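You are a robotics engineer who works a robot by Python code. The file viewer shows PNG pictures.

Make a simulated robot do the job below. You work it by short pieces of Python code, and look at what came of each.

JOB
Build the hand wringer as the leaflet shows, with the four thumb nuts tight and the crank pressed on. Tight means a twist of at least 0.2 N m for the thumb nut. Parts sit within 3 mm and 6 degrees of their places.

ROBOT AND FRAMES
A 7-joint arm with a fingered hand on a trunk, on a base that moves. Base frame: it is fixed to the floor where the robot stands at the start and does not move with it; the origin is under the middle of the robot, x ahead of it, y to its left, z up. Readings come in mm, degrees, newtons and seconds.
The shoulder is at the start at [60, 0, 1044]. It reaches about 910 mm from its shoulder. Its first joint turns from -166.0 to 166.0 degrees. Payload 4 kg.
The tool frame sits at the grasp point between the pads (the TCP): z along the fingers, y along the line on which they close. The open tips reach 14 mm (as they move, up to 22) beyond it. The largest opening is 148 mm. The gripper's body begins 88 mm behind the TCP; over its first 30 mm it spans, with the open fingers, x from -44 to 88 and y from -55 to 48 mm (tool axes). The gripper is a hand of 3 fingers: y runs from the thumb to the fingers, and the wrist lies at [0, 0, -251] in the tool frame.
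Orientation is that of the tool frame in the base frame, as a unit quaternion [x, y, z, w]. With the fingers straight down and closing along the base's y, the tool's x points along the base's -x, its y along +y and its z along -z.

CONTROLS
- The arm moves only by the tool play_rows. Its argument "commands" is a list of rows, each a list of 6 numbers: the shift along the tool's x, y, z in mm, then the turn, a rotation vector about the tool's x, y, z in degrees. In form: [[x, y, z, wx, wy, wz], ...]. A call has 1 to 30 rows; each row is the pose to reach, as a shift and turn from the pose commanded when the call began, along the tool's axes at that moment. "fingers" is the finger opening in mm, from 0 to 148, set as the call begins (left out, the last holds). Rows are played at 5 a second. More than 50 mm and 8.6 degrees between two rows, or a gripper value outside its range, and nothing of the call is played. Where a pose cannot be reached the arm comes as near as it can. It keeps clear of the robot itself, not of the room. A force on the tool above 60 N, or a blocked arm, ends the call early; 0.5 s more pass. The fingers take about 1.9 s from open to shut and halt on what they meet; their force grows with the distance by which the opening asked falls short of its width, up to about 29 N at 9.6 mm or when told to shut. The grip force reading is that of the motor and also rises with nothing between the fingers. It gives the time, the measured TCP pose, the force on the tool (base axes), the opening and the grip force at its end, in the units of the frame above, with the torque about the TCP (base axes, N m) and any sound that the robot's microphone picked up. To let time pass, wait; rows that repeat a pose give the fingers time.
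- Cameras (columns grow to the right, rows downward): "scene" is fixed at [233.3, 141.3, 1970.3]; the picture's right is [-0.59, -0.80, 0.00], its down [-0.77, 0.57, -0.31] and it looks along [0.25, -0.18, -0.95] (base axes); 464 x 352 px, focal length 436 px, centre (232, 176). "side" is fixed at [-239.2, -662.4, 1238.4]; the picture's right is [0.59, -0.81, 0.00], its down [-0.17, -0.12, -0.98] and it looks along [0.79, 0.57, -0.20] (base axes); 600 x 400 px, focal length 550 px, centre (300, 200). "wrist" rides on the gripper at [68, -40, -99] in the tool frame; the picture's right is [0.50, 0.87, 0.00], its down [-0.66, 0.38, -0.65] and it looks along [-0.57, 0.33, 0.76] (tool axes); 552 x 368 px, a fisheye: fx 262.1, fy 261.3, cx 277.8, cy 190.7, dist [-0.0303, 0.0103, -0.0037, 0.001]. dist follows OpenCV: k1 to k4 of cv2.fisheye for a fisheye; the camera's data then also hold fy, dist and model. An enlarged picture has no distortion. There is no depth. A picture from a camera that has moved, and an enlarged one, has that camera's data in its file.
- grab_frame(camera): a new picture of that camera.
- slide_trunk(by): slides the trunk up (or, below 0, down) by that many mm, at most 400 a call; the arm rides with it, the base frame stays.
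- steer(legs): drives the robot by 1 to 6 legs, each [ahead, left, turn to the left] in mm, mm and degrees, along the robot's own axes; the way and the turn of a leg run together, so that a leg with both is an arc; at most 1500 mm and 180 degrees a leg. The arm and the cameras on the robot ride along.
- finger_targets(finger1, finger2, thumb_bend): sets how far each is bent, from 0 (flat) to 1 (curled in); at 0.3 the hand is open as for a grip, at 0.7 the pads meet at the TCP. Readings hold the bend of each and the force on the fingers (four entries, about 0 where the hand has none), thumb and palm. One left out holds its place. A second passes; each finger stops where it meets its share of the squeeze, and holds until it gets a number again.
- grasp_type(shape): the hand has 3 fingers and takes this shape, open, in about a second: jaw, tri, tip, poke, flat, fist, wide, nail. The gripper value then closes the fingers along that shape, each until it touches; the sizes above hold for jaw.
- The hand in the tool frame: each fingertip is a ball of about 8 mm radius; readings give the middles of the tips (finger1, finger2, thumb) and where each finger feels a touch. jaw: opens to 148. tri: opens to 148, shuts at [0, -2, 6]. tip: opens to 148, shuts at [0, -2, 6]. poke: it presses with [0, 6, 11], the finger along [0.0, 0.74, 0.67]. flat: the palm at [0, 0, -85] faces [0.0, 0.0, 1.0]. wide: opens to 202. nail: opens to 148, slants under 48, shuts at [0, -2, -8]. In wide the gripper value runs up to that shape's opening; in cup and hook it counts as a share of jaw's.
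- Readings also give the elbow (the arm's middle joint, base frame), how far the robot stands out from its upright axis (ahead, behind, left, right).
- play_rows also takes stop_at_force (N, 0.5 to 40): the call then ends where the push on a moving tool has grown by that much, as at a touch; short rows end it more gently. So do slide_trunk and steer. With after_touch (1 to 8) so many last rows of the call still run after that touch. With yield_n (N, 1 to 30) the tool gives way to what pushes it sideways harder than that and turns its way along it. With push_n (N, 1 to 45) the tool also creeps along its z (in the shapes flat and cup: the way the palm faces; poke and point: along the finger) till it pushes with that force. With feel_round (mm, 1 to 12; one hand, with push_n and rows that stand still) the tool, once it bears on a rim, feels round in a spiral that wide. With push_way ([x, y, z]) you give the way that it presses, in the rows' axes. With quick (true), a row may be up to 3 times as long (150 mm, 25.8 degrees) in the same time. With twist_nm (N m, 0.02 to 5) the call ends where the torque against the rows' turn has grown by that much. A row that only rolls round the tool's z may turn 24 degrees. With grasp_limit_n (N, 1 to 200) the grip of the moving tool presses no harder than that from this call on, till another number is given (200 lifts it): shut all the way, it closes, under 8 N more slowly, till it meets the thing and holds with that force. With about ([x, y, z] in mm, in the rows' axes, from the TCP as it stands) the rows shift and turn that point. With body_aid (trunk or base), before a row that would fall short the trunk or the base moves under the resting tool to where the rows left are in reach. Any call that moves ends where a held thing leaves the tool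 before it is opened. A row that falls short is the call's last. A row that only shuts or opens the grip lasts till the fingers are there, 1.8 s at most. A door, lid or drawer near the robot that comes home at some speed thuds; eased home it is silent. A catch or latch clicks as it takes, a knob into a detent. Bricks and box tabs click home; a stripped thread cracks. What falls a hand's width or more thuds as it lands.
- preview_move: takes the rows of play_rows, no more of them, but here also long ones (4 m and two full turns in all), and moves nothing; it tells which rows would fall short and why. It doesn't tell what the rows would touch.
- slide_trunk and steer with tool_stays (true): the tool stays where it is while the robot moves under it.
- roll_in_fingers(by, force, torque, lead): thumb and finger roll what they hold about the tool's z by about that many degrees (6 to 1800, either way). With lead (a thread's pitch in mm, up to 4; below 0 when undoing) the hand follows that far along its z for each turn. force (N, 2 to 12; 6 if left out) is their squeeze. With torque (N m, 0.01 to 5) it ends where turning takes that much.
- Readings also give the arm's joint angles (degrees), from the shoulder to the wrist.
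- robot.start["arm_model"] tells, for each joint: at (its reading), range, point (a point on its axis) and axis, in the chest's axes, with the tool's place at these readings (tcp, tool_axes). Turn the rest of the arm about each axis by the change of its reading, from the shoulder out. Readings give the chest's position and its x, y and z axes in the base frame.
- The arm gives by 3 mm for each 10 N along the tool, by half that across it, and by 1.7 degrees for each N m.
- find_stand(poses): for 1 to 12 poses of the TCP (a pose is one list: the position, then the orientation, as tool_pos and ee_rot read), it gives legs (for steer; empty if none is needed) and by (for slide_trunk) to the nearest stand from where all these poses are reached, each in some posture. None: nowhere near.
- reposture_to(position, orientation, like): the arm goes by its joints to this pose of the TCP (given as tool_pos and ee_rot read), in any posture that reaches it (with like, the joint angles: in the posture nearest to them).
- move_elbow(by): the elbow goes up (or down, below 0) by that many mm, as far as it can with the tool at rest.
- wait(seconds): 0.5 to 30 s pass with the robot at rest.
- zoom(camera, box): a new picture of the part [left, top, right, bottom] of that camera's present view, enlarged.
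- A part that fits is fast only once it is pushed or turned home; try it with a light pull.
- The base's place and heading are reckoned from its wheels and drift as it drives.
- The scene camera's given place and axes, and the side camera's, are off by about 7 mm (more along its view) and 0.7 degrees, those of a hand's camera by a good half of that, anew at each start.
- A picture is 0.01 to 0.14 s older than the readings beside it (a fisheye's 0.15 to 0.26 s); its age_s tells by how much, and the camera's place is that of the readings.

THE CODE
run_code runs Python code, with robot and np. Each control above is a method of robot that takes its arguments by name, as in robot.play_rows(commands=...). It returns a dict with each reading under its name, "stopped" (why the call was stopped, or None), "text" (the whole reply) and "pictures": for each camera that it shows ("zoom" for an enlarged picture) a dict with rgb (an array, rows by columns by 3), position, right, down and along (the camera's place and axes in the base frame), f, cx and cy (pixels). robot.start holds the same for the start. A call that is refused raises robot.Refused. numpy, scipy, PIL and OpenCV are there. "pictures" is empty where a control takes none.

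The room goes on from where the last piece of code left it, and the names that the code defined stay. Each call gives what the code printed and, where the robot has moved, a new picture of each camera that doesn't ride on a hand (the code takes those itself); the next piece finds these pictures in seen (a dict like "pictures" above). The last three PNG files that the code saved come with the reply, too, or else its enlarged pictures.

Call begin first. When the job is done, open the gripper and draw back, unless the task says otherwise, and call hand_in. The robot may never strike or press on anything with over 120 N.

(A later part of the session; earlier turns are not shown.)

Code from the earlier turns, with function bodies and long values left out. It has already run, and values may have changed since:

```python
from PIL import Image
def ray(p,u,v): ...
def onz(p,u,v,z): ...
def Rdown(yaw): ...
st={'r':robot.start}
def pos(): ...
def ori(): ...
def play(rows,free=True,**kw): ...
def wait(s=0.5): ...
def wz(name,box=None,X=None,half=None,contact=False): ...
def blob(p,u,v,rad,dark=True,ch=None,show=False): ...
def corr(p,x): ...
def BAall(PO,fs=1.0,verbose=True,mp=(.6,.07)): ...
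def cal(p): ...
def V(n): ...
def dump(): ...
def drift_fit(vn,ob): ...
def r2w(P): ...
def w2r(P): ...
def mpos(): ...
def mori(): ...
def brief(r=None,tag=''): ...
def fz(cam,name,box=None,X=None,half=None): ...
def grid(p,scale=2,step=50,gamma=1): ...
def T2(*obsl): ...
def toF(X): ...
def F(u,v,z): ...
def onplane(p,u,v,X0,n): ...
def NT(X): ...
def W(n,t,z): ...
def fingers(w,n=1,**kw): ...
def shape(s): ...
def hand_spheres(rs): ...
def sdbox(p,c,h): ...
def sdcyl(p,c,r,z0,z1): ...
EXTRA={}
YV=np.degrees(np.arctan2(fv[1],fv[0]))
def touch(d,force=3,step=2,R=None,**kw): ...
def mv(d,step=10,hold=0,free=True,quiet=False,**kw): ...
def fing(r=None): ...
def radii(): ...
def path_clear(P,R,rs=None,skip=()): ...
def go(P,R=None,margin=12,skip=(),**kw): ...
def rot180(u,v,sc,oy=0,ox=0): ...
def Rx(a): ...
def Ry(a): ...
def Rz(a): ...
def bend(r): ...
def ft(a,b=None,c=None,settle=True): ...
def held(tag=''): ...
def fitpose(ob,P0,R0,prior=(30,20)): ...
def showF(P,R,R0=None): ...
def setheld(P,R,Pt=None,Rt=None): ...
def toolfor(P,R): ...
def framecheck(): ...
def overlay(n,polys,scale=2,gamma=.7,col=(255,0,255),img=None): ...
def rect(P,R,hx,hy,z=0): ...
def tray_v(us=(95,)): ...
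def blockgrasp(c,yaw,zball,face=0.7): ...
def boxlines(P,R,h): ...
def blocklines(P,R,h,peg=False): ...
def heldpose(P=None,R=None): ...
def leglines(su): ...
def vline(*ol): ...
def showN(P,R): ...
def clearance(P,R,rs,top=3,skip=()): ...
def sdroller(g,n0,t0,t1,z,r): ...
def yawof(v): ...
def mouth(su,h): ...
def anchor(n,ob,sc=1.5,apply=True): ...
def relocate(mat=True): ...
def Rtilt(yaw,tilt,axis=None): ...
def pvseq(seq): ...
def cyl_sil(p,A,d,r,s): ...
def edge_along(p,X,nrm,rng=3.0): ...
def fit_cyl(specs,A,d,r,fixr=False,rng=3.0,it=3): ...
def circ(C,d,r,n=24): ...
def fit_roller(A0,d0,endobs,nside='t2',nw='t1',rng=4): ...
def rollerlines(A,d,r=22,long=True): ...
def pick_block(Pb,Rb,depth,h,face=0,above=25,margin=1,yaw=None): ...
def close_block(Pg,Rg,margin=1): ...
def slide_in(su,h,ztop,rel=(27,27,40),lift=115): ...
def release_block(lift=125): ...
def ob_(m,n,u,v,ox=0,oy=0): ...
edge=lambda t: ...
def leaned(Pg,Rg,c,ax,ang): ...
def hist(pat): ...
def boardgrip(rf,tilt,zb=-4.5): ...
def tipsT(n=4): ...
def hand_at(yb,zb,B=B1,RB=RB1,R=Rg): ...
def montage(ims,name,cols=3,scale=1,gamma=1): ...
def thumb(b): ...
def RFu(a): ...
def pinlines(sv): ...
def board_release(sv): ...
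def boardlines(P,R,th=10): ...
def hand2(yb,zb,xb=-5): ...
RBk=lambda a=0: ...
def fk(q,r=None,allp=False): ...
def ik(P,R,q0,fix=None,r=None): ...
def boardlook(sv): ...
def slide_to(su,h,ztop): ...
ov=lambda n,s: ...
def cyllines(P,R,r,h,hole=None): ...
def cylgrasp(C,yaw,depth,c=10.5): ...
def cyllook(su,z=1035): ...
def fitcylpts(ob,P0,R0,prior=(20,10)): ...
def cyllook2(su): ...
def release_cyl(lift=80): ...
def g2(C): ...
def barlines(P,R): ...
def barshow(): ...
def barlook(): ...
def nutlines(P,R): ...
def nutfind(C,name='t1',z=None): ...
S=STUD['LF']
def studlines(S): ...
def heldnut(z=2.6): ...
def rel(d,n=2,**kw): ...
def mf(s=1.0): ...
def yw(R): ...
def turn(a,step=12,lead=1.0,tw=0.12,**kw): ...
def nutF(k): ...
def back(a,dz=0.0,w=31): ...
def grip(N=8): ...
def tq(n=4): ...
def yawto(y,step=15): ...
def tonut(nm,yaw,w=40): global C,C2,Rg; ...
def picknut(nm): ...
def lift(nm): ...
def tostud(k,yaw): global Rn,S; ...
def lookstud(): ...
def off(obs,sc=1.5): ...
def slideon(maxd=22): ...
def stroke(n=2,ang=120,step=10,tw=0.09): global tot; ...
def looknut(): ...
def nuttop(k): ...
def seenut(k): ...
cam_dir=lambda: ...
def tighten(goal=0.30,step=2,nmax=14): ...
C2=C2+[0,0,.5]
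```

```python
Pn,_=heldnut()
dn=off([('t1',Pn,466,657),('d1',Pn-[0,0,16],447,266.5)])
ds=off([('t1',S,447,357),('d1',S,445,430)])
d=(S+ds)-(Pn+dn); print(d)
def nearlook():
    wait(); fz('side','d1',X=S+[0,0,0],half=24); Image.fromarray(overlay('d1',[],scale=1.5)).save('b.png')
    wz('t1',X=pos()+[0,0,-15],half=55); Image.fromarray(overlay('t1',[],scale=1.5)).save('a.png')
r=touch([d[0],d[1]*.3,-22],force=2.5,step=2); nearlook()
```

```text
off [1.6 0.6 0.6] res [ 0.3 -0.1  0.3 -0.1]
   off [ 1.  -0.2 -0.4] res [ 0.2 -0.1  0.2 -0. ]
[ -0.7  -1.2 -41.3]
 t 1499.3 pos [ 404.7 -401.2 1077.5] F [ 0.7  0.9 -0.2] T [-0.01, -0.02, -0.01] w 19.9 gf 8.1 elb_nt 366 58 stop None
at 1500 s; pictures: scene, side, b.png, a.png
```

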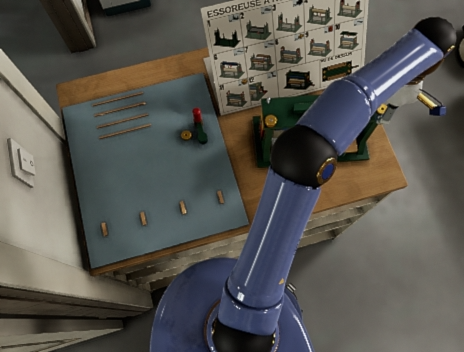

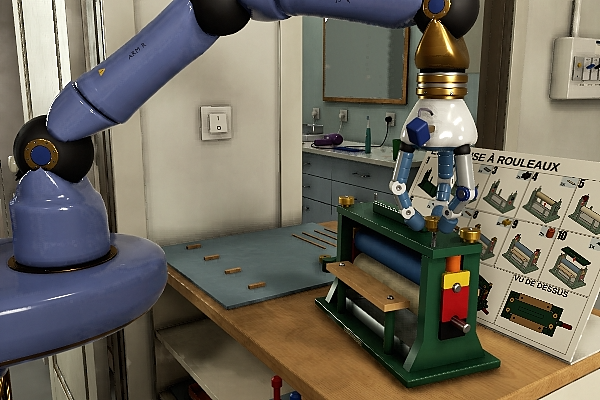

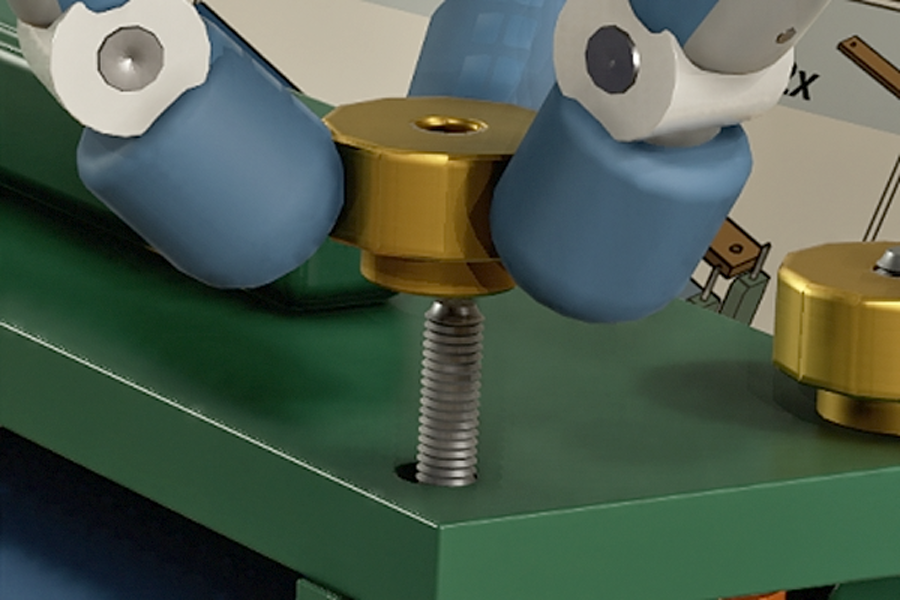

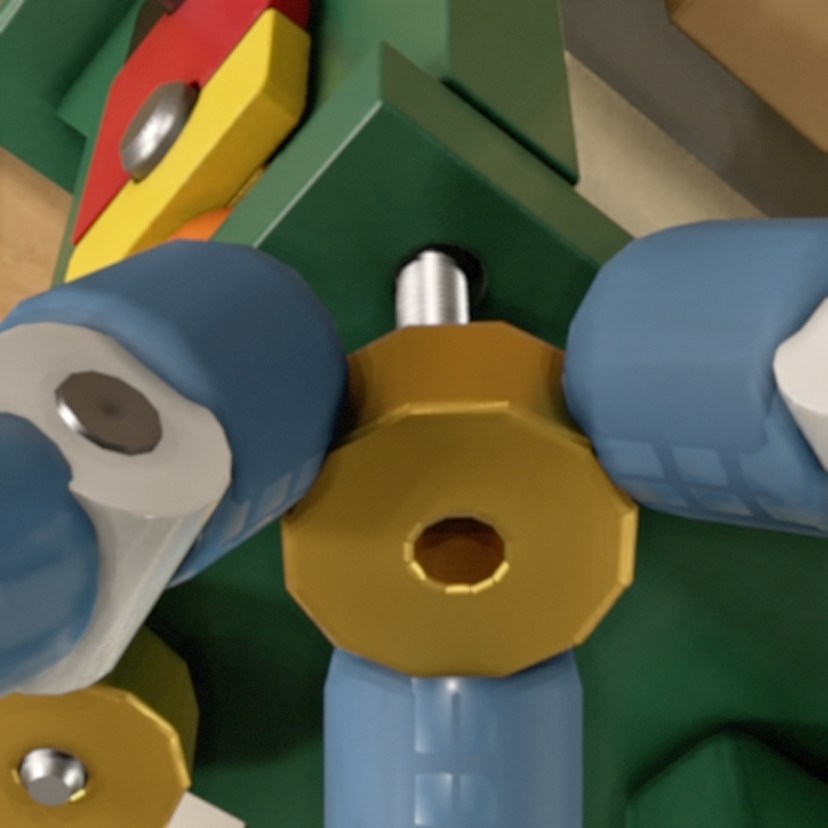

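```python
rel([-1.1,-1.6,0],4); nearlook(); print(mpos(),mf())
```

```text
[ 402.4 -402.6 1077.4] [ 0.1 -0.1 -0.5]
at 1502 s; pictures: scene, side, b.png, a.png
```

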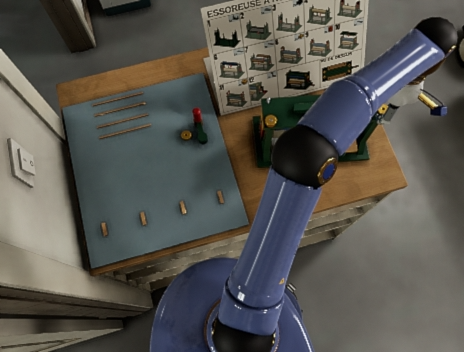

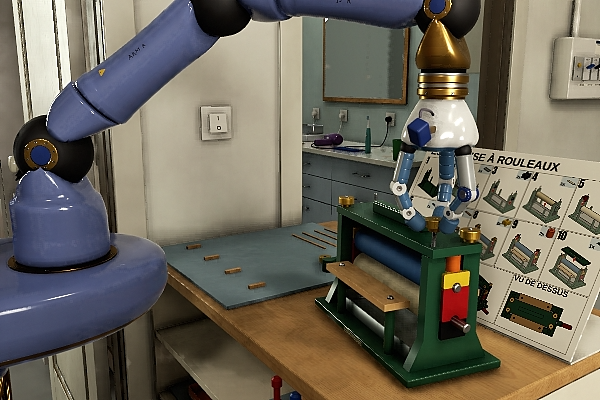

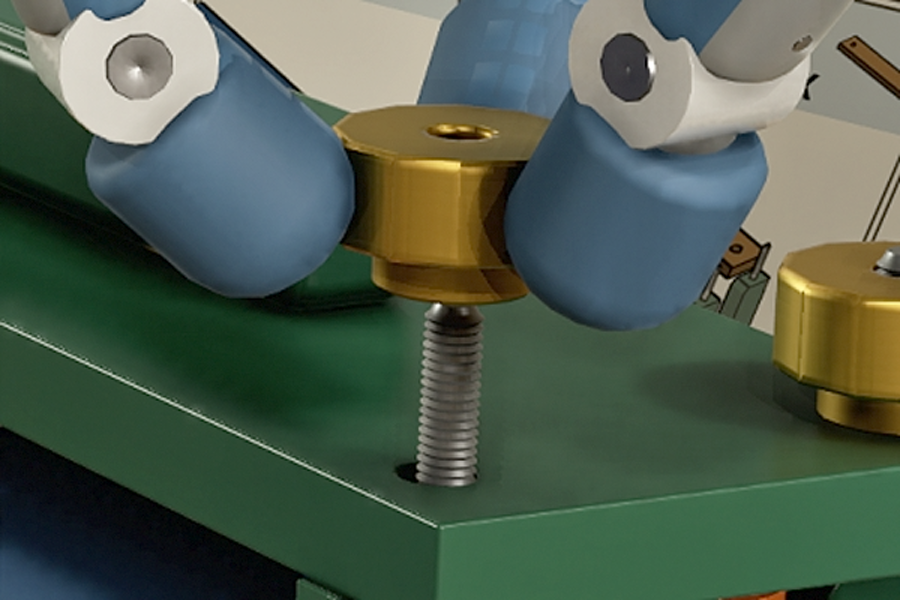

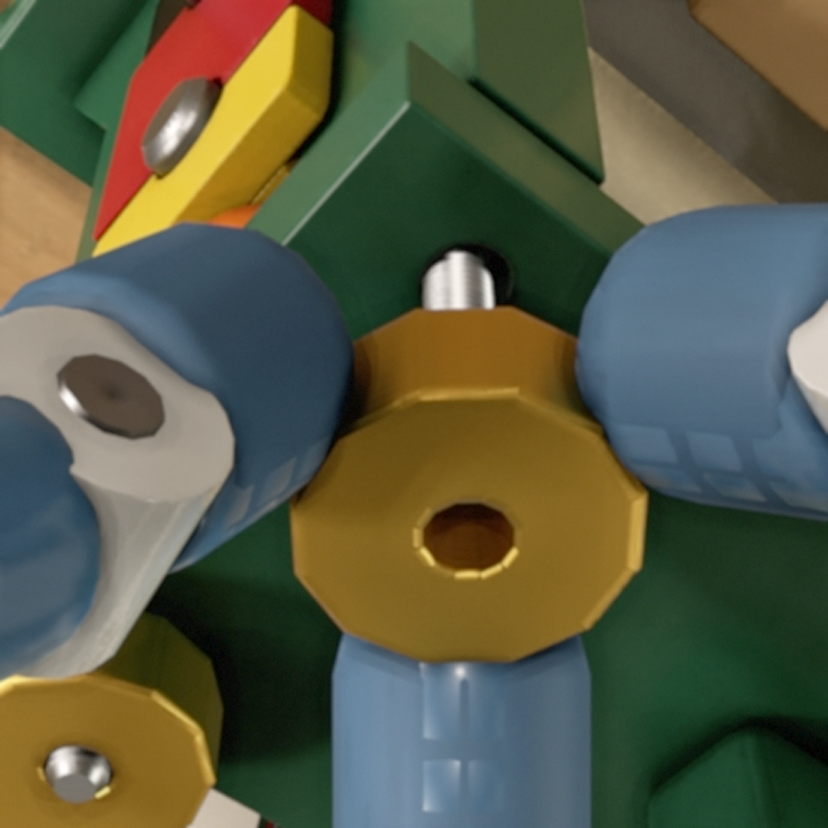

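```python
slideon()
```

```text
t 1504.2 pos [ 403.2 -401.9 1075. ] F [ 0.5 -0.3  1.5] T [0.02, -0.03, 0.04] w 21.1 gf 6.1 elb_nt 367 55 stop stopped in row 8: the force on the tool changed by as much as was asked; the commanded pose now lies on the row's line, as far along as the tool got {'stopped in row 8': "the force on the tool changed by as much as was asked; the commanded pose now lies on the row's line, as far along as the tool got"}
   F [0.2 0.5 1. ]
 t 1506.8 pos [ 403.9 -402.9 1074.8] F [-0.3  0.8  0.9] T [0.0, 0.01, 0.01] w 20.7 gf 7.9 elb_nt 367 53 stop stopped in row 6: the force on the tool changed by as much as was asked; the commanded pose now lies on the row's line, as far along as the tool got {'stopped in row 6': "the force on the tool changed by as much as was asked; the commanded pose now lies on the row's line, as far along as the tool got"}
   F [-0.2 -0.1  0.6]
 t 1509.0 pos [ 404.3 -402.5 1074.8] F [-1.   0.7  0.2] T [0.01, -0.02, 0.01] w 20.6 gf 7.2 elb_nt 366 52 stop stopped in row 3: the force on the tool changed by as much as was asked; the commanded pose now lies on the row's line, as far along as the tool got {'stopped in row 3': "the force on the tool changed by as much as was asked; the commanded pose now lies on the row's line, as far along as the tool got"}
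   F [-0.  -0.1  0.9]
 t 1511.4 pos [ 402.2 -402.7 1074.3] F [-0.6  0.3  0.3] T [0.02, 0.01, 0.05] w 19.9 gf 8.3 elb_nt 365 53 stop stopped in row 4: the force on the tool changed by as much as was asked; the commanded pose now lies on the row's line, as far along as the tool got {'stopped in row 4': "the force on the tool changed by as much as was asked; the commanded pose now lies on the row's line, as far along as the tool got"}
   F [-0.1 -0.   1.3]
   w 21.5 gf 5.4 ff [5.3, 5.5, 0.0, 0.0, 5.4, 0.0] tips [[16.3, 9.5, 6.0], [-16.0, 9.2, 6.4], [-0.2, -18.5, 5.6]] touch [[11.0, 6.4, 5.9], [-10.6, 6.7, 6.9], [0.0, -12.4, 5.6]] F [-0.08, -0.02, 1.3]
at 1512 s; pictures: scene, side, b.png, a.png
```

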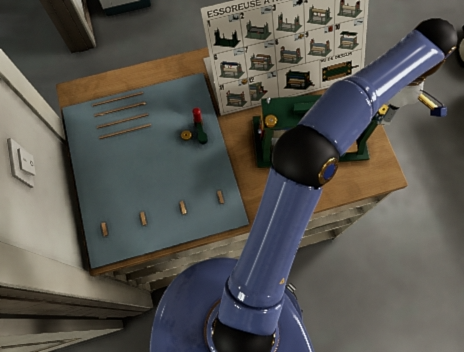

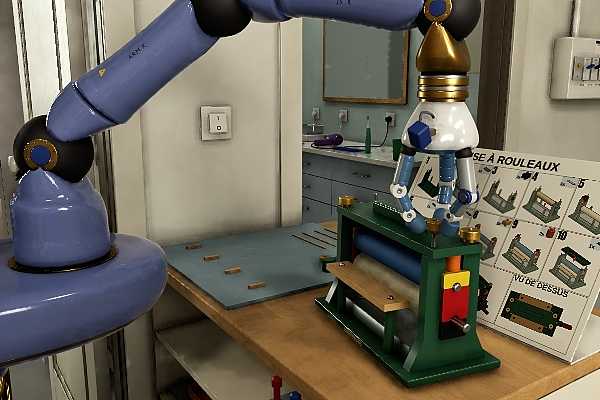

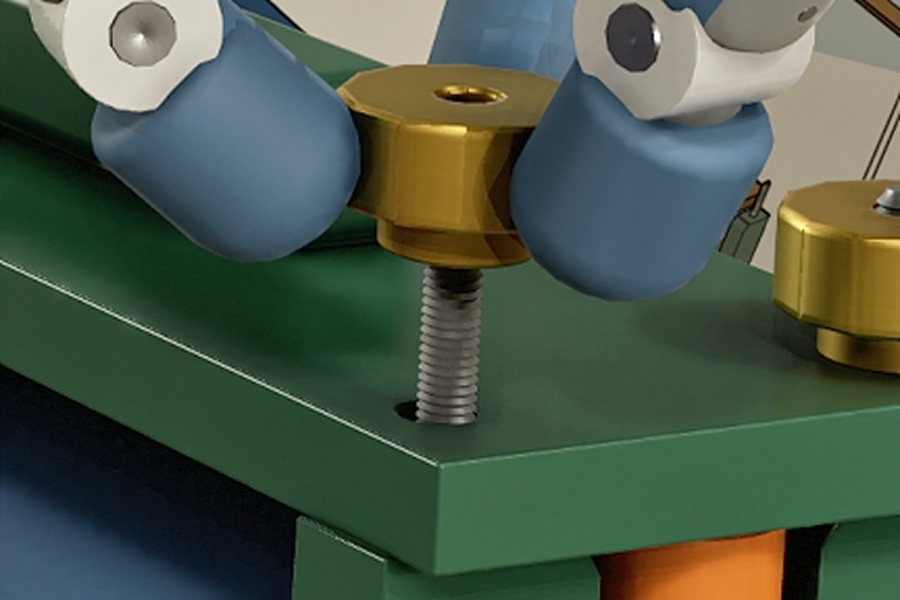

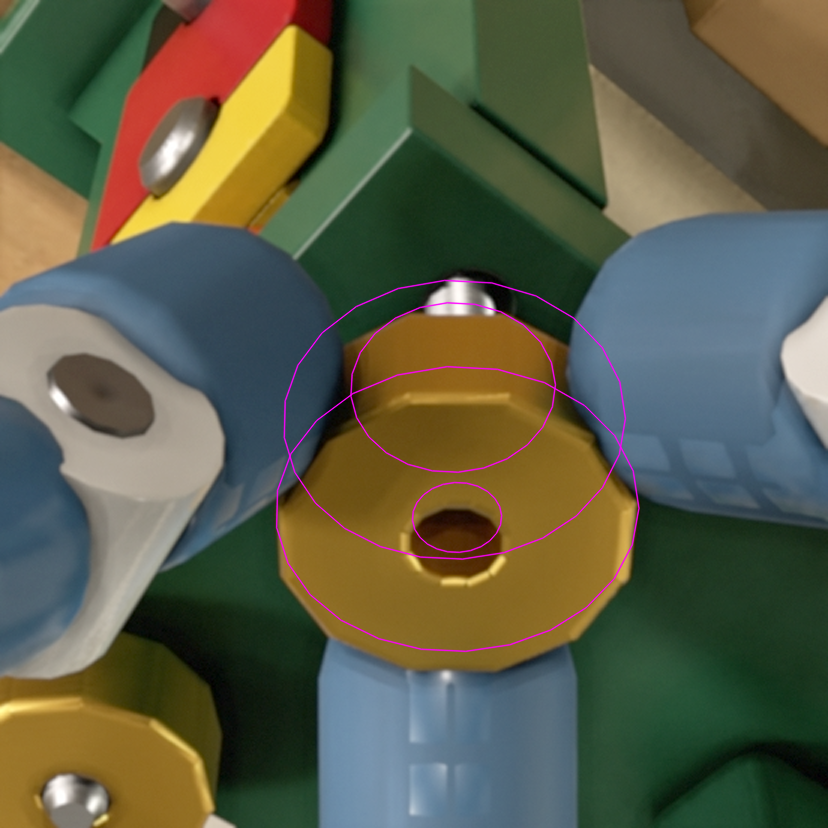

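```python
rel([.6,.8,0.3],4); print(mf()); r=touch([0,0,-5],force=2.2,step=0.5); print(mf()); looknut()
```

```text
[-0.3 -0.5  1.1]
 t 1515.8 pos [ 402.5 -401.6 1075. ] F [-0.6  0.2  1.1] T [0.02, 0.03, 0.01] w 21.8 gf 7.7 elb_nt 367 55 stop stopped in row 5: the force on the tool changed by as much as was asked; the commanded pose now lies on the row's line, as far along as the tool got {'stopped in row 5': "the force on the tool changed by as much as was asked; the commanded pose now lies on the row's line, as far along as the tool got"}
[-0.2 -0.   1.4]
at 1517 s; pictures: scene, side, b.png, a.png
```

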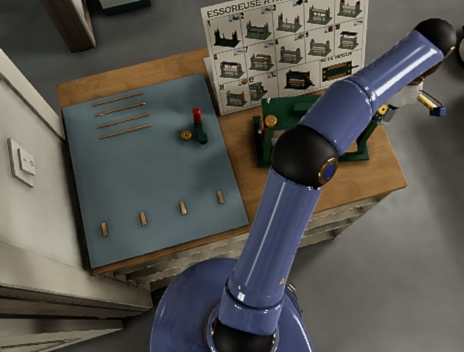

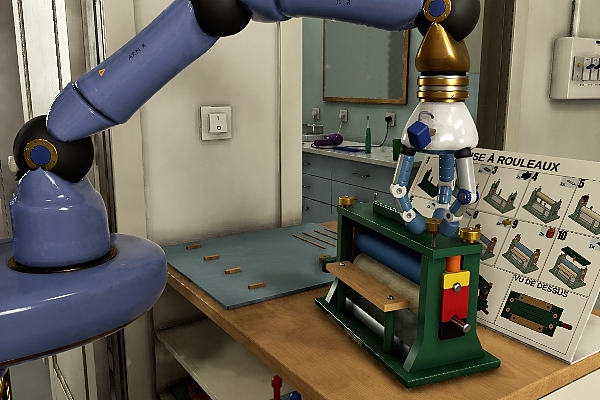

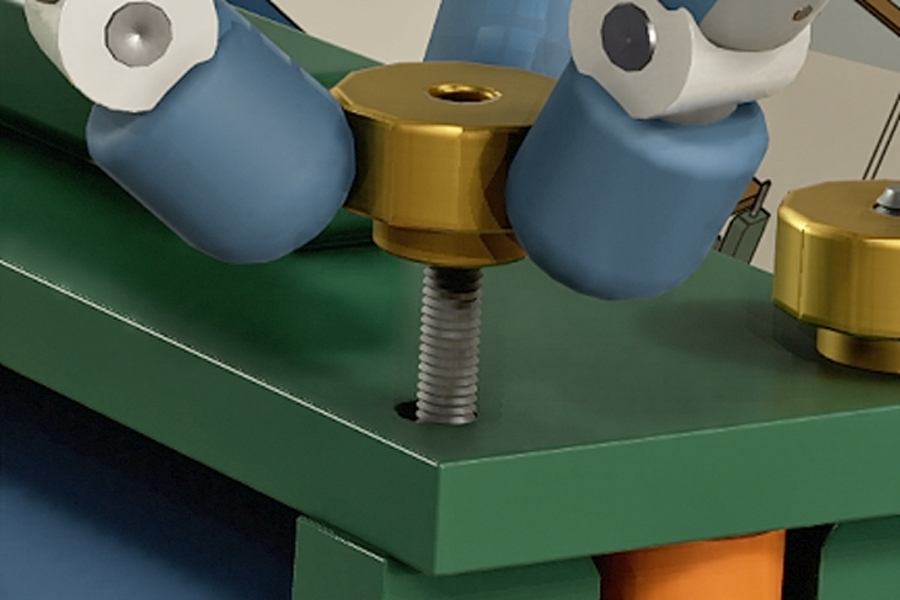

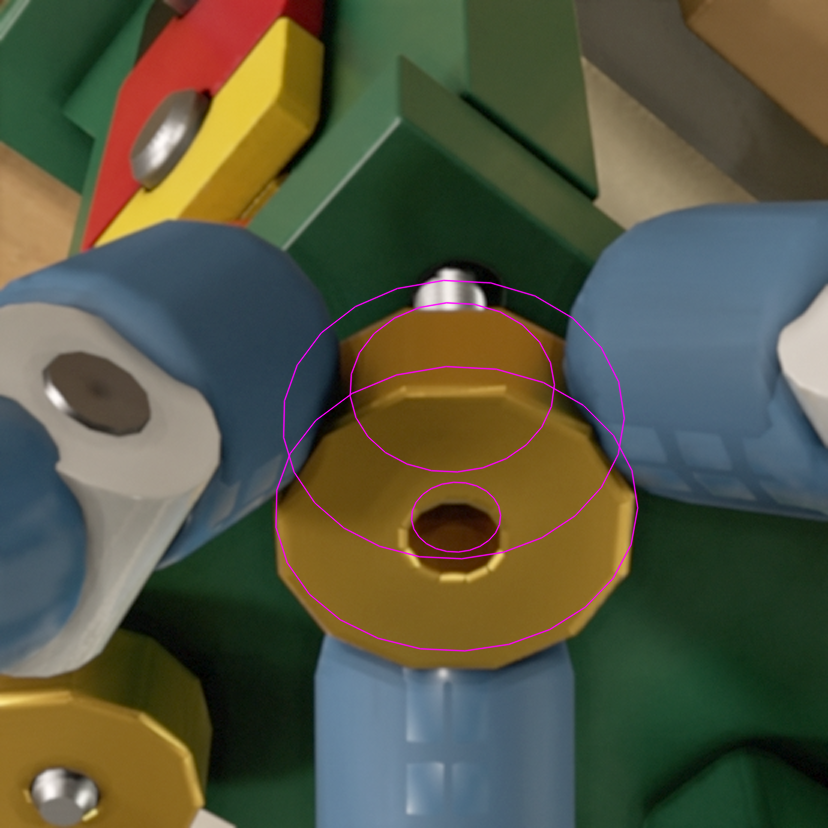

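```python
rows=[[.5*np.cos(a),.5*np.sin(a),.5,0,0,0] for a in np.linspace(0,4*np.pi,13)]+[[0,0,.5,0,0,0]]*2
r=play(rows,free=False); brief(); print(mf())
r=touch([0,0,-4],force=3,step=0.5); print(mf()); looknut()
```

```text
t 1520.1 pos [ 402.4 -401.5 1075.1] F [0.2 0.2 2.9] T [-0.02, 0.0, 0.01] w 20.9 gf 8.0 elb_nt 367 55 stop None 
[-0.1 -0.2  2.9]
 t 1522.8 pos [ 402.2 -401.6 1075. ] F [0.6 0.2 2.9] T [0.0, -0.05, -0.01] w 20.4 gf 8.0 elb_nt 367 55 stop stopped in row 6: the force on the tool changed by as much as was asked; the commanded pose now lies on the row's line, as far along as the tool got {'stopped in row 6': "the force on the tool changed by as much as was asked; the commanded pose now lies on the row's line, as far along as the tool got"}
[0.1 0.4 2.5]
at 1524 s; pictures: scene, side, b.png, a.png
```

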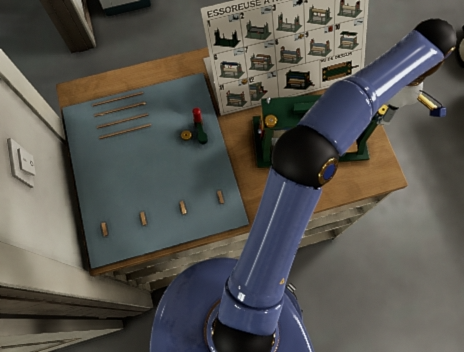

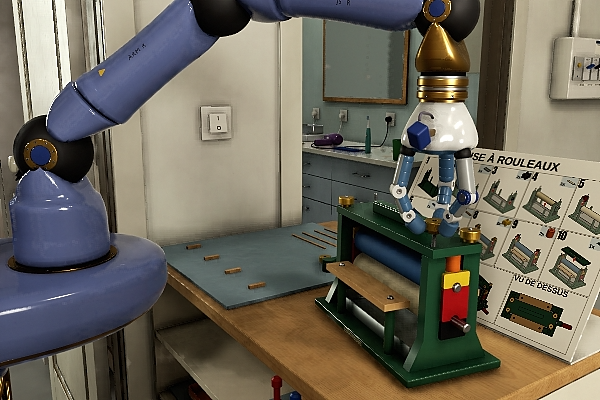

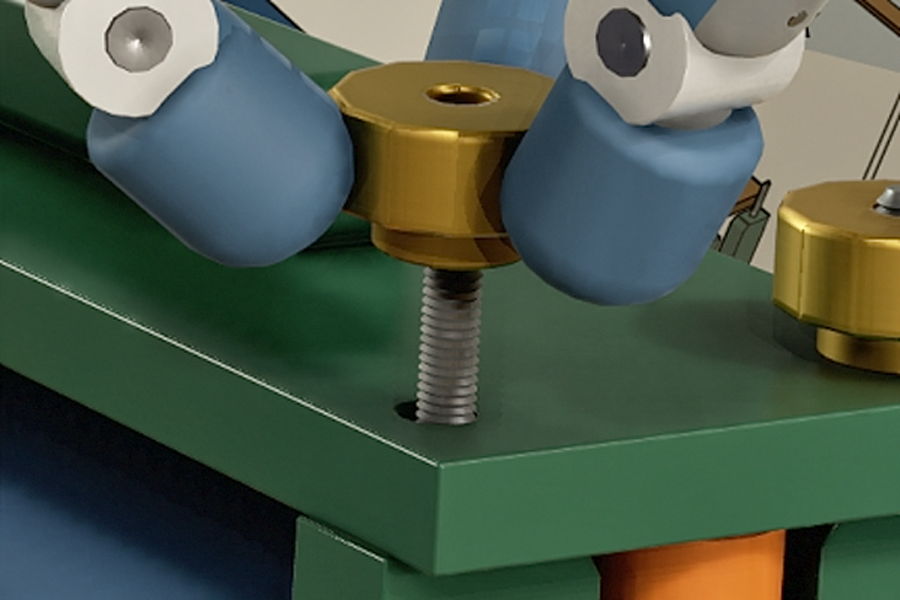

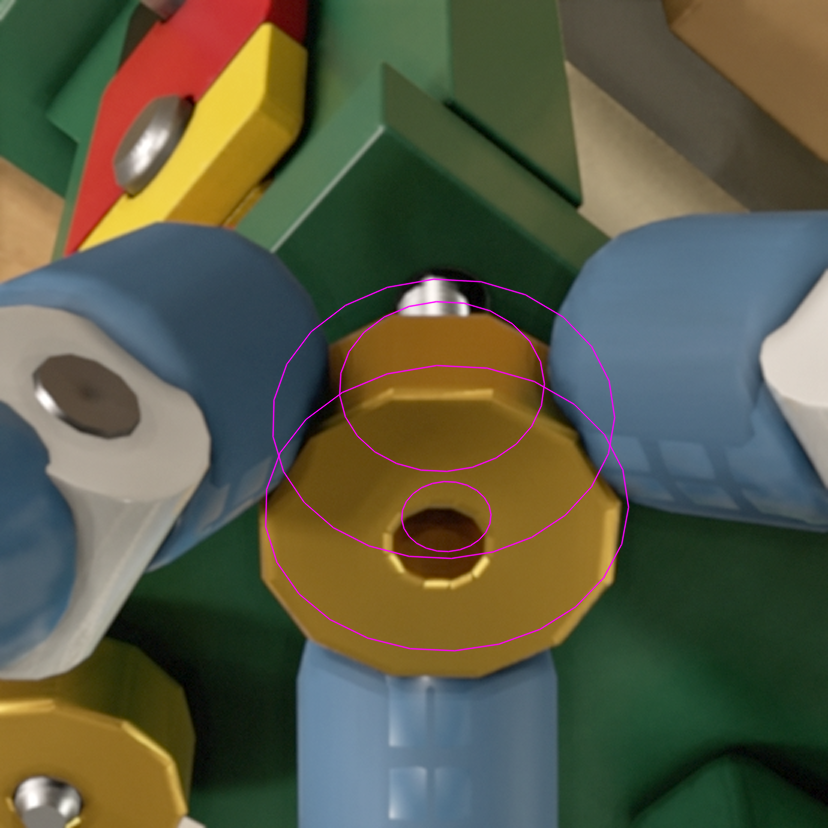

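```python
p=V('t1')
A=onz(p,434.5/1.5,305/1.5,1041.5); B=onz(p,437.5/1.5,547/1.5,1074.2); B2=onz(p,437/1.5,316/1.5,1063)
rt=np.cross([0,0,1],p['position']-A); rt/=np.linalg.norm(rt); print('right',rt,'nut top - stud',(B-A)@rt,'knurl bottom flat',(B2-A)@rt)
print('tool tilt',np.degrees(mori()[:2,2]),np.degrees(ori()[:2,2]))
rel([0,0,1.8],3); print(mf()); nearlook()
```

```text
right [ 0.2 -1.   0. ] nut top - stud 0.35217552368056093 knurl bottom flat -0.15296154619269997
tool tilt [0.1 0.3] [0. 0.]
[-0.1 -0.1 -0.5]
at 1526 s; pictures: scene, side, b.png, a.png
```

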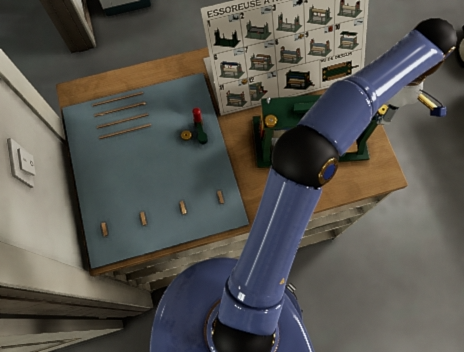

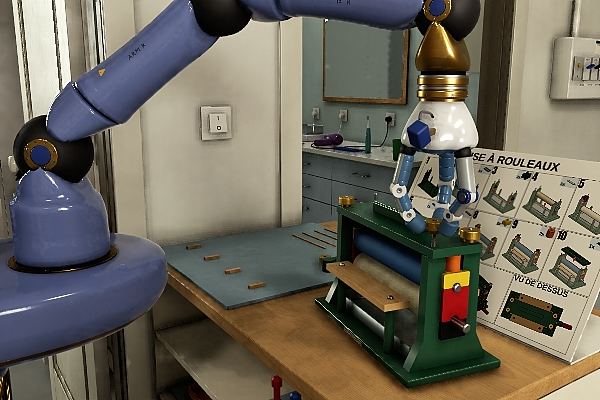

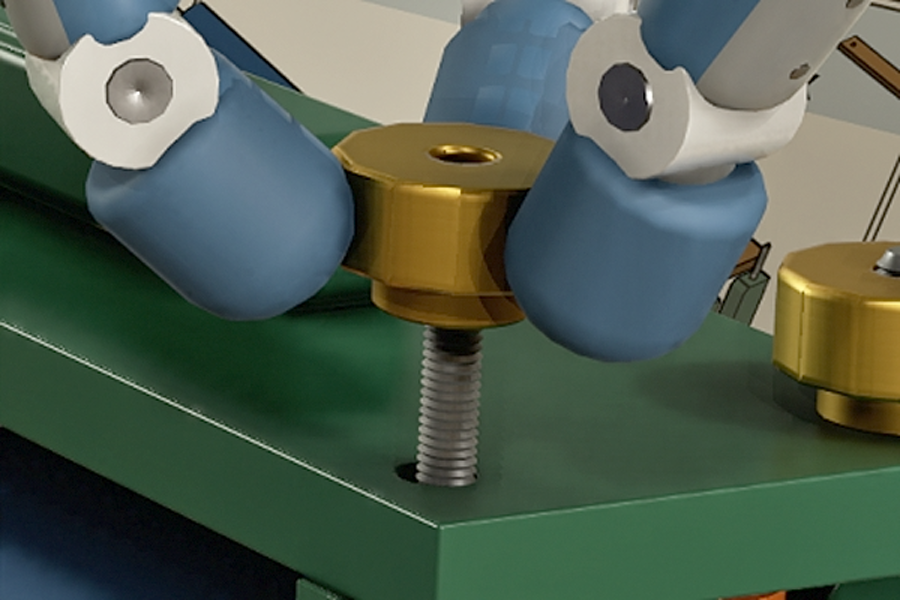

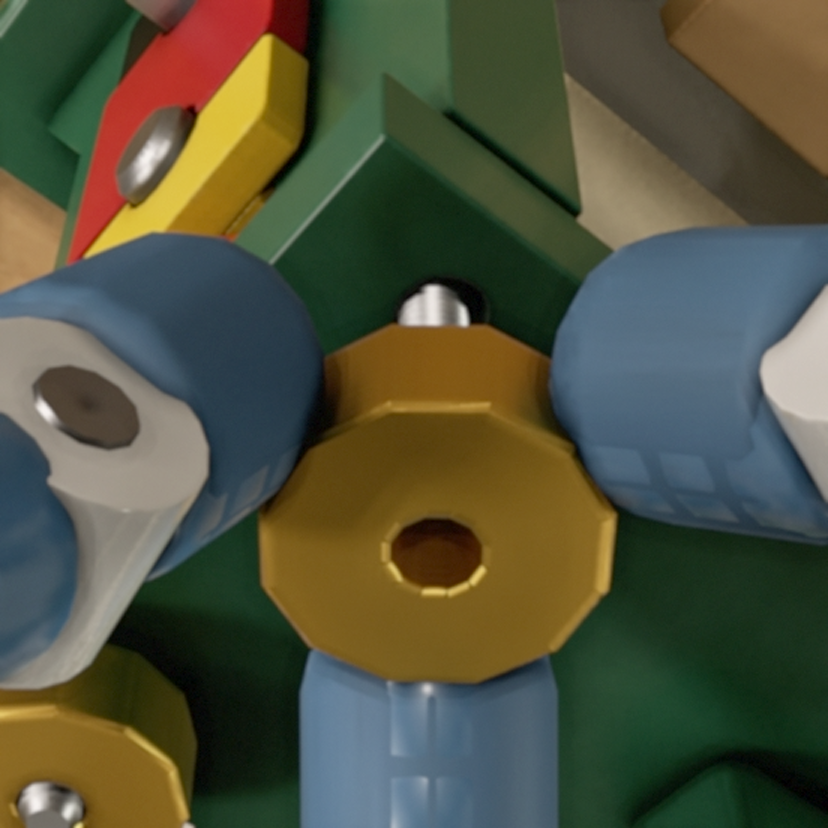

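```python
rel([0,0,5],3); rel([2.5,.6,0],3)
play([[0,0,0,0,0,j*15.] for j in range(1,7)]+[[0,0,0,0,0,90.]]*3,free=False); nearlook(); print(mpos(),S,st['r']['joint angles'])
def lat(view,a,za,b,zb,sc=1.5):
    """offset of point b from the vertical through a, across the view; returns (direction, offset)"""
    p=V(view); A=onz(p,a[0]/sc,a[1]/sc,za); B=onz(p,b[0]/sc,b[1]/sc,zb)
    rt=np.cross([0,0,1],p['position']-A); rt/=np.linalg.norm(rt); o=float((B-A)@rt); print(view,'dir',rt.round(2),'offset',round(o,2)); return rt,o
def solve2(l1,l2):
    d=-np.linalg.solve(np.array([l1[0][:2],l2[0][:2]]),[l1[1],l2[1]]); print('shift',d.round(2)); return np.r_[d,0]
```

```text
[ 407.2 -400.1 1080.1] [ 405.8 -401.1 1058.3] [23.4, 49.6, -53.1, 64.0, 37.9, 82.6, -68.5]
at 1530 s; pictures: scene, side, b.png, a.png
```

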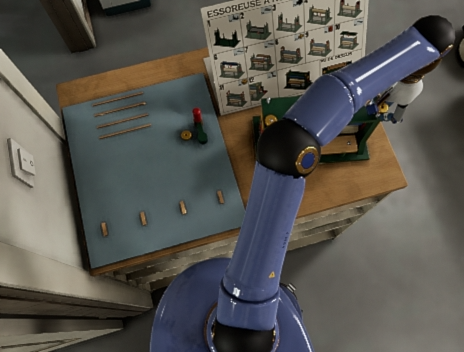

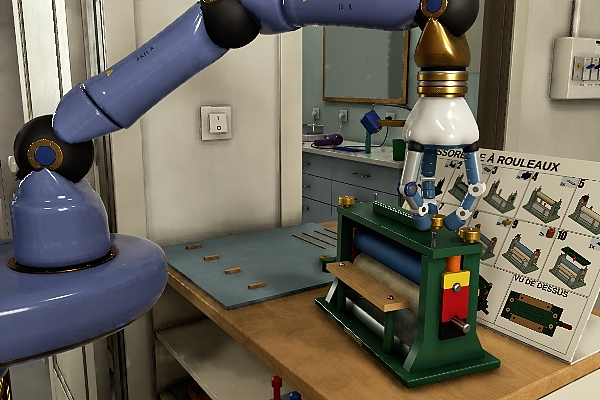

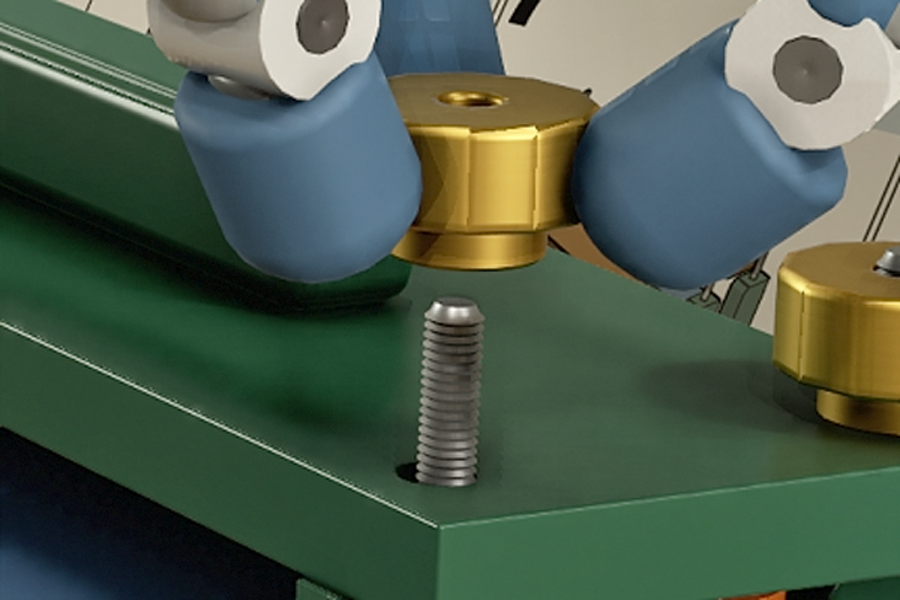

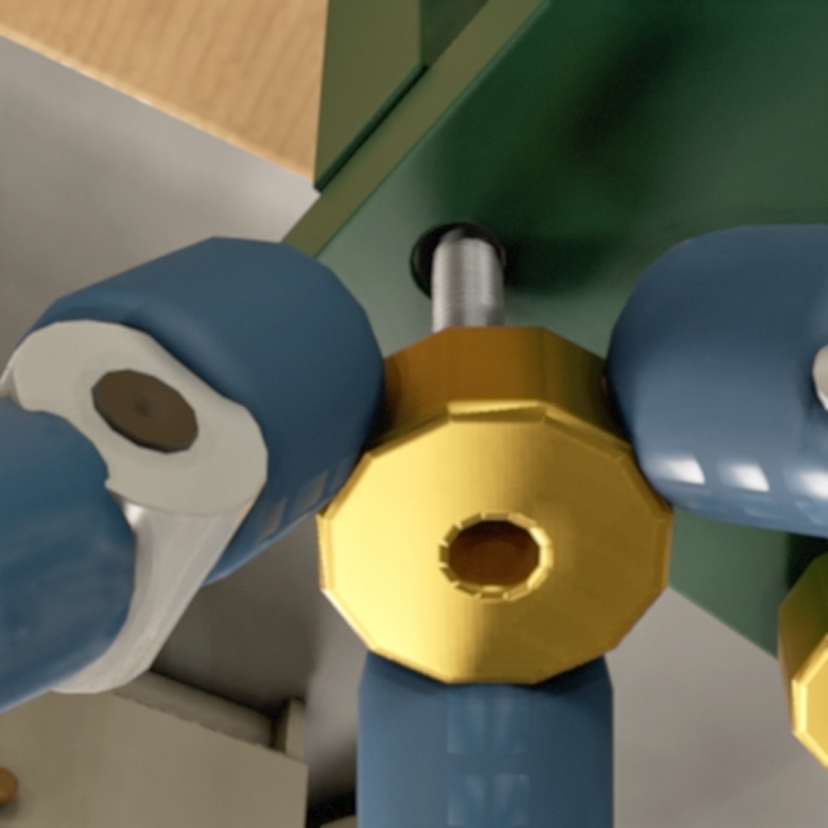

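```python
l1=lat('t1',(468.5,310),1050,(495,557),1079.5)
def latside(a,b,sc=1.5):
    p=V('d1'); rt=np.cross([0,0,1],p['position']-S); rt/=np.linalg.norm(rt); nrm=np.cross(rt,[0,0,1])
    def hit(uv):
        o,d=ray(p,uv[0]/sc,uv[1]/sc); return o+d*((S-o)@nrm)/(d@nrm)
    A,B=hit(a),hit(b); o=float((B-A)@rt); print('side dir',rt.round(2),'offset',round(o,2),'dz',round((B-A)[2],1)); return rt,o
l2=latside((455,303),(464.5,250))
d=solve2(l1,l2); rel(d+[0,0,-2],4); nearlook(); print(mpos())
```

```text
t1 dir [-1.  -0.2  0. ] offset -1.6
side dir [ 0.4 -0.9  0. ] offset 0.66 dz 5.6
shift [-1.6  0.1]
[ 404.1 -400.5 1078.9]
at 1532 s; pictures: scene, side, b.png, a.png
```

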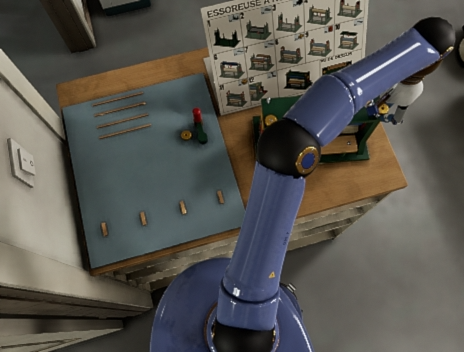

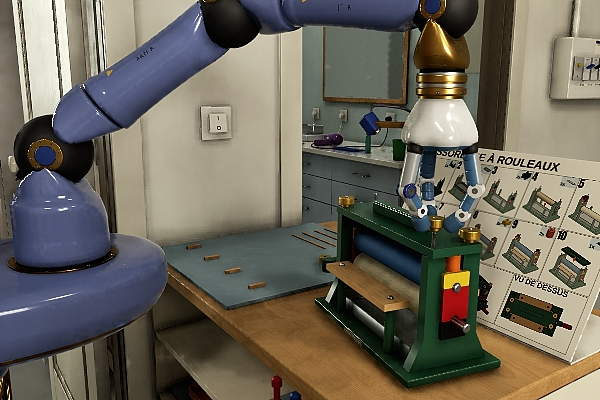

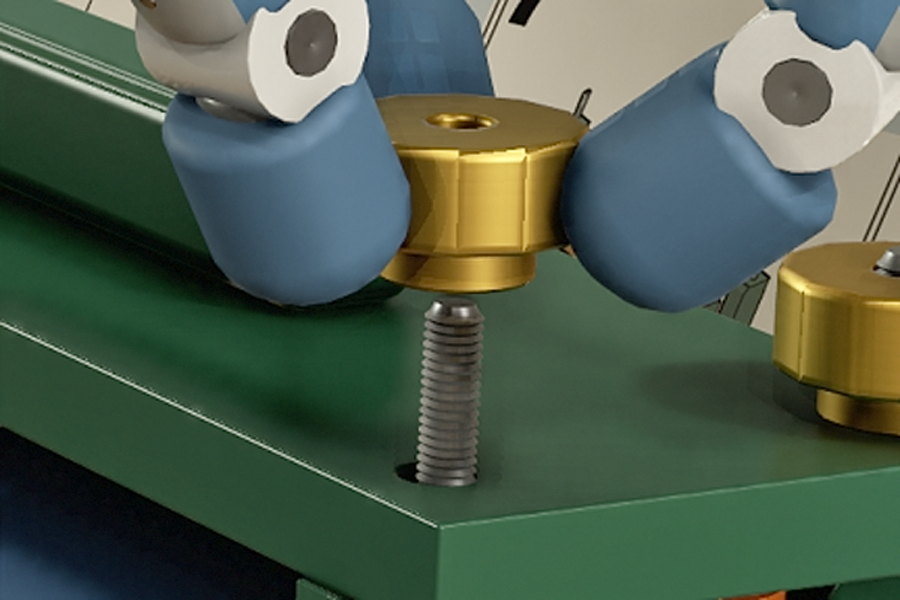

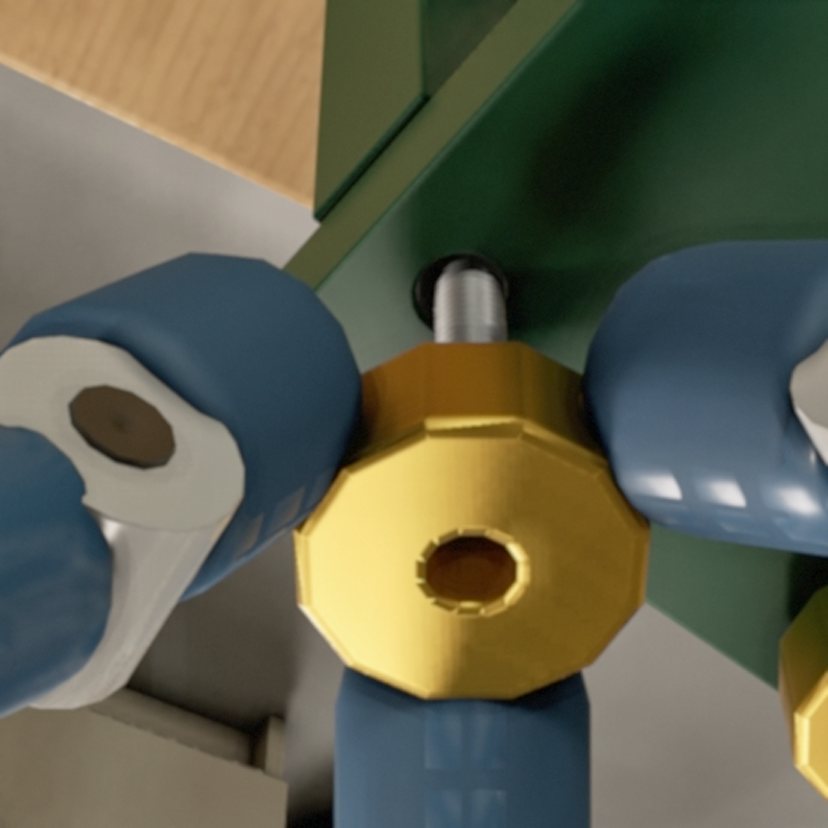

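```python
l1=lat('t1',(471,335),1048,(472,572),1077.5); l2=latside((455,303),(453.5,272))
d=solve2(l1,l2); rel(d*.8,3)
r=touch([0,0,-8],force=2.5,step=0.6); print(mf()); looknut()
```

```text
t1 dir [-1.  -0.2  0. ] offset 0.55
side dir [ 0.4 -0.9  0. ] offset -0.3 dz 3.2
shift [ 0.6 -0.1]
 t 1535.6 pos [ 404.9 -401.3 1070.7] F [-0.2  0.1 -1.2] T [-0.01, -0.02, 0.03] w 19.8 gf 7.3 elb_nt 396 70 stop None 
[-0.1 -0.3 -0.3]
at 1537 s; pictures: scene, side, b.png, a.png
```

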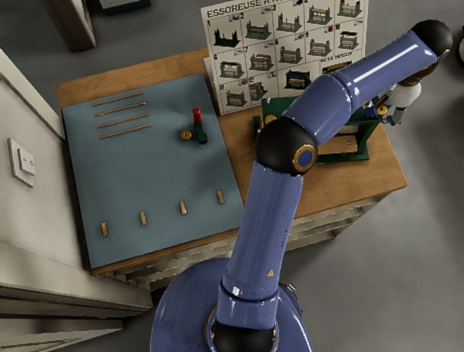

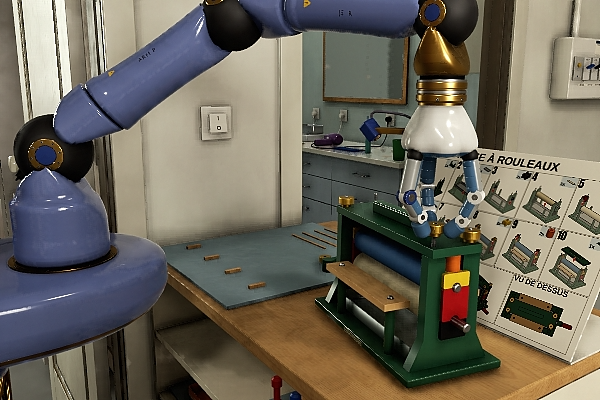

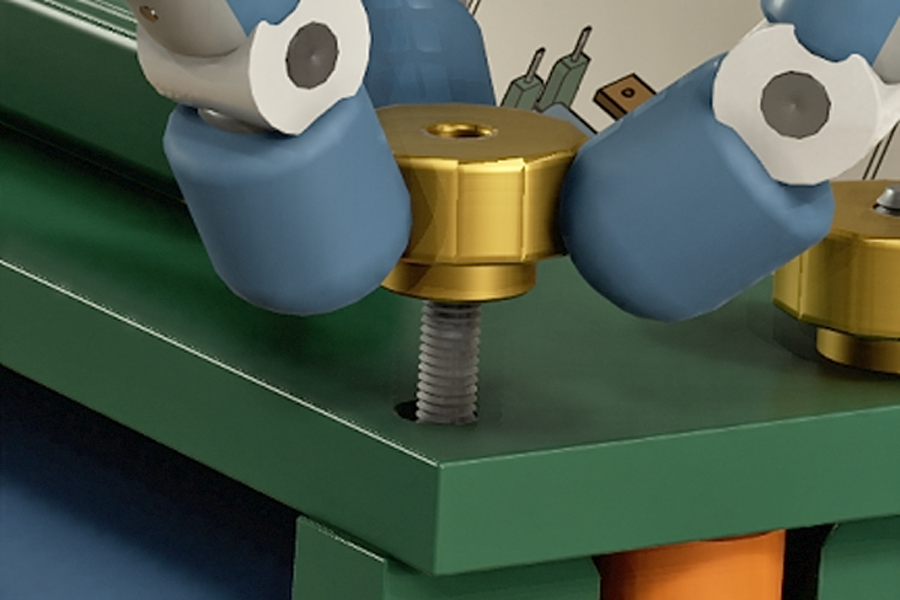

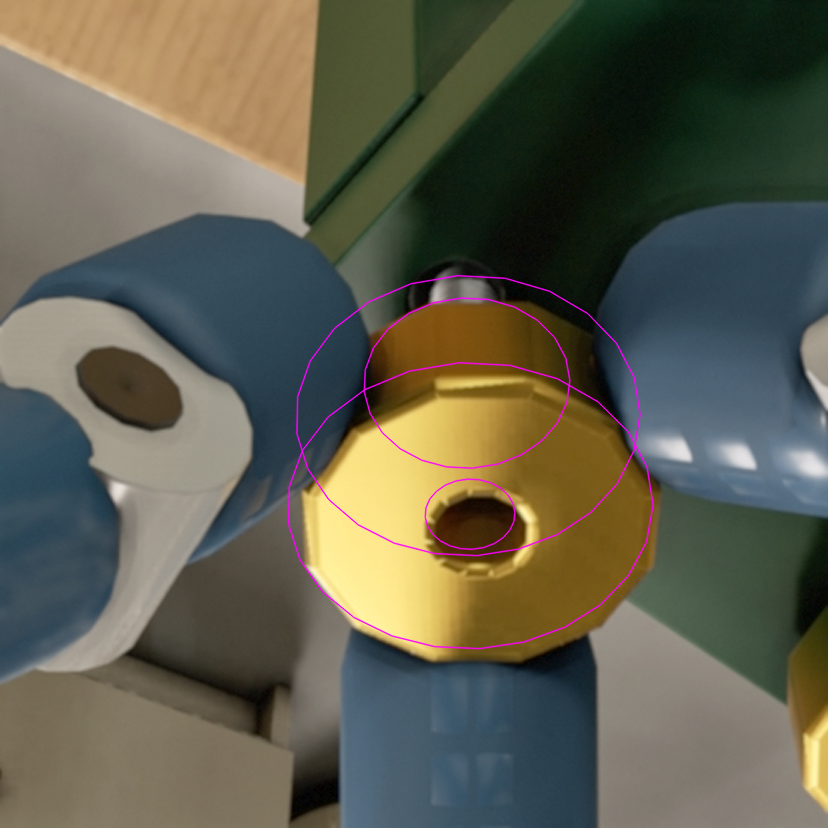

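```python
slideon(); tot=0
a,stop=stroke(5,30,step=10); print(st['r']['joint angles']); looknut()
```

```text
t 1540.4 pos [ 405.8 -401.2 1061.4] F [-0.6 -0.5 -1.3] T [0.03, 0.0, 0.02] w 19.8 gf 5.4 elb_nt 397 70 stop None 
   F [-1.2 -0.3 -1.2]
 t 1542.6 pos [ 405.9 -400.8 1061.1] F [-1.4 -1.8  0.6] T [0.02, 0.0, 0.04] w 19.9 gf 6.7 elb_nt 395 69 stop stopped in row 3: the force on the tool changed by as much as was asked; the commanded pose now lies on the row's line, as far along as the tool got {'stopped in row 3': "the force on the tool changed by as much as was asked; the commanded pose now lies on the row's line, as far along as the tool got"}
   F [-1.4 -1.1  0. ]
   recentred F [ 0.9 -0.1  0.8]
   w 19.9 gf 5.2 ff [5.7, 5.7, 0.0, 0.0, 5.1, 0.0] tips [[15.8, 9.7, 5.9], [-16.6, 10.3, 5.4], [-0.3, -17.0, 5.6]] touch [[10.8, 6.4, 5.7], [-10.8, 6.7, 6.4], [0.3, -11.8, 5.8]] F [0.89, -0.1, 0.77]
turn 30 yaw -112.0 -> -142.0 j7 -41.5 p [ 404.3 -400.6 1059.8] F [0.6, 0.1, 0.1] T [0.01, -0.01, 0.05] ff [5.4, 5.3, 0.1, 0.1, 5.7] stop None 
turn 30 yaw -142.0 -> -172.2 j7 -13.2 p [ 404.4 -400.4 1059.8] F [-0.4, 0.4, 0.8] T [-0.03, -0.02, 0.02] ff [4.9, 5.4, 0.0, 0.1, 5.6] stop None 
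turn 30 yaw -172.2 -> 157.8 j7 14.9 p [ 404.8 -400.6 1059.8] F [0.6, 0.5, 0.0] T [-0.01, 0.03, 0.06] ff [5.5, 6.5, 0.0, 0.0, 5.9] stop None 
turn 30 yaw 157.8 -> 127.6 j7 43.4 p [ 404.7 -400.5 1059.5] F [2.6, -0.1, 1.0] T [0.0, -0.02, 0.06] ff [5.5, 5.6, 0.1, 0.1, 6.3] stop None 
turn 30 yaw 127.6 -> 97.7 j7 72.2 p [ 405.8 -400.9 1059.5] F [2.0, -1.3, 0.5] T [0.0, -0.02, 0.01] ff [6.5, 6.0, 0.0, 0.0, 7.3] stop None 
[16.8, 61.6, -75.8, 66.5, 58.9, 89.6, 72.2]
at 1550 s; pictures: scene, side, b.png, a.png
```

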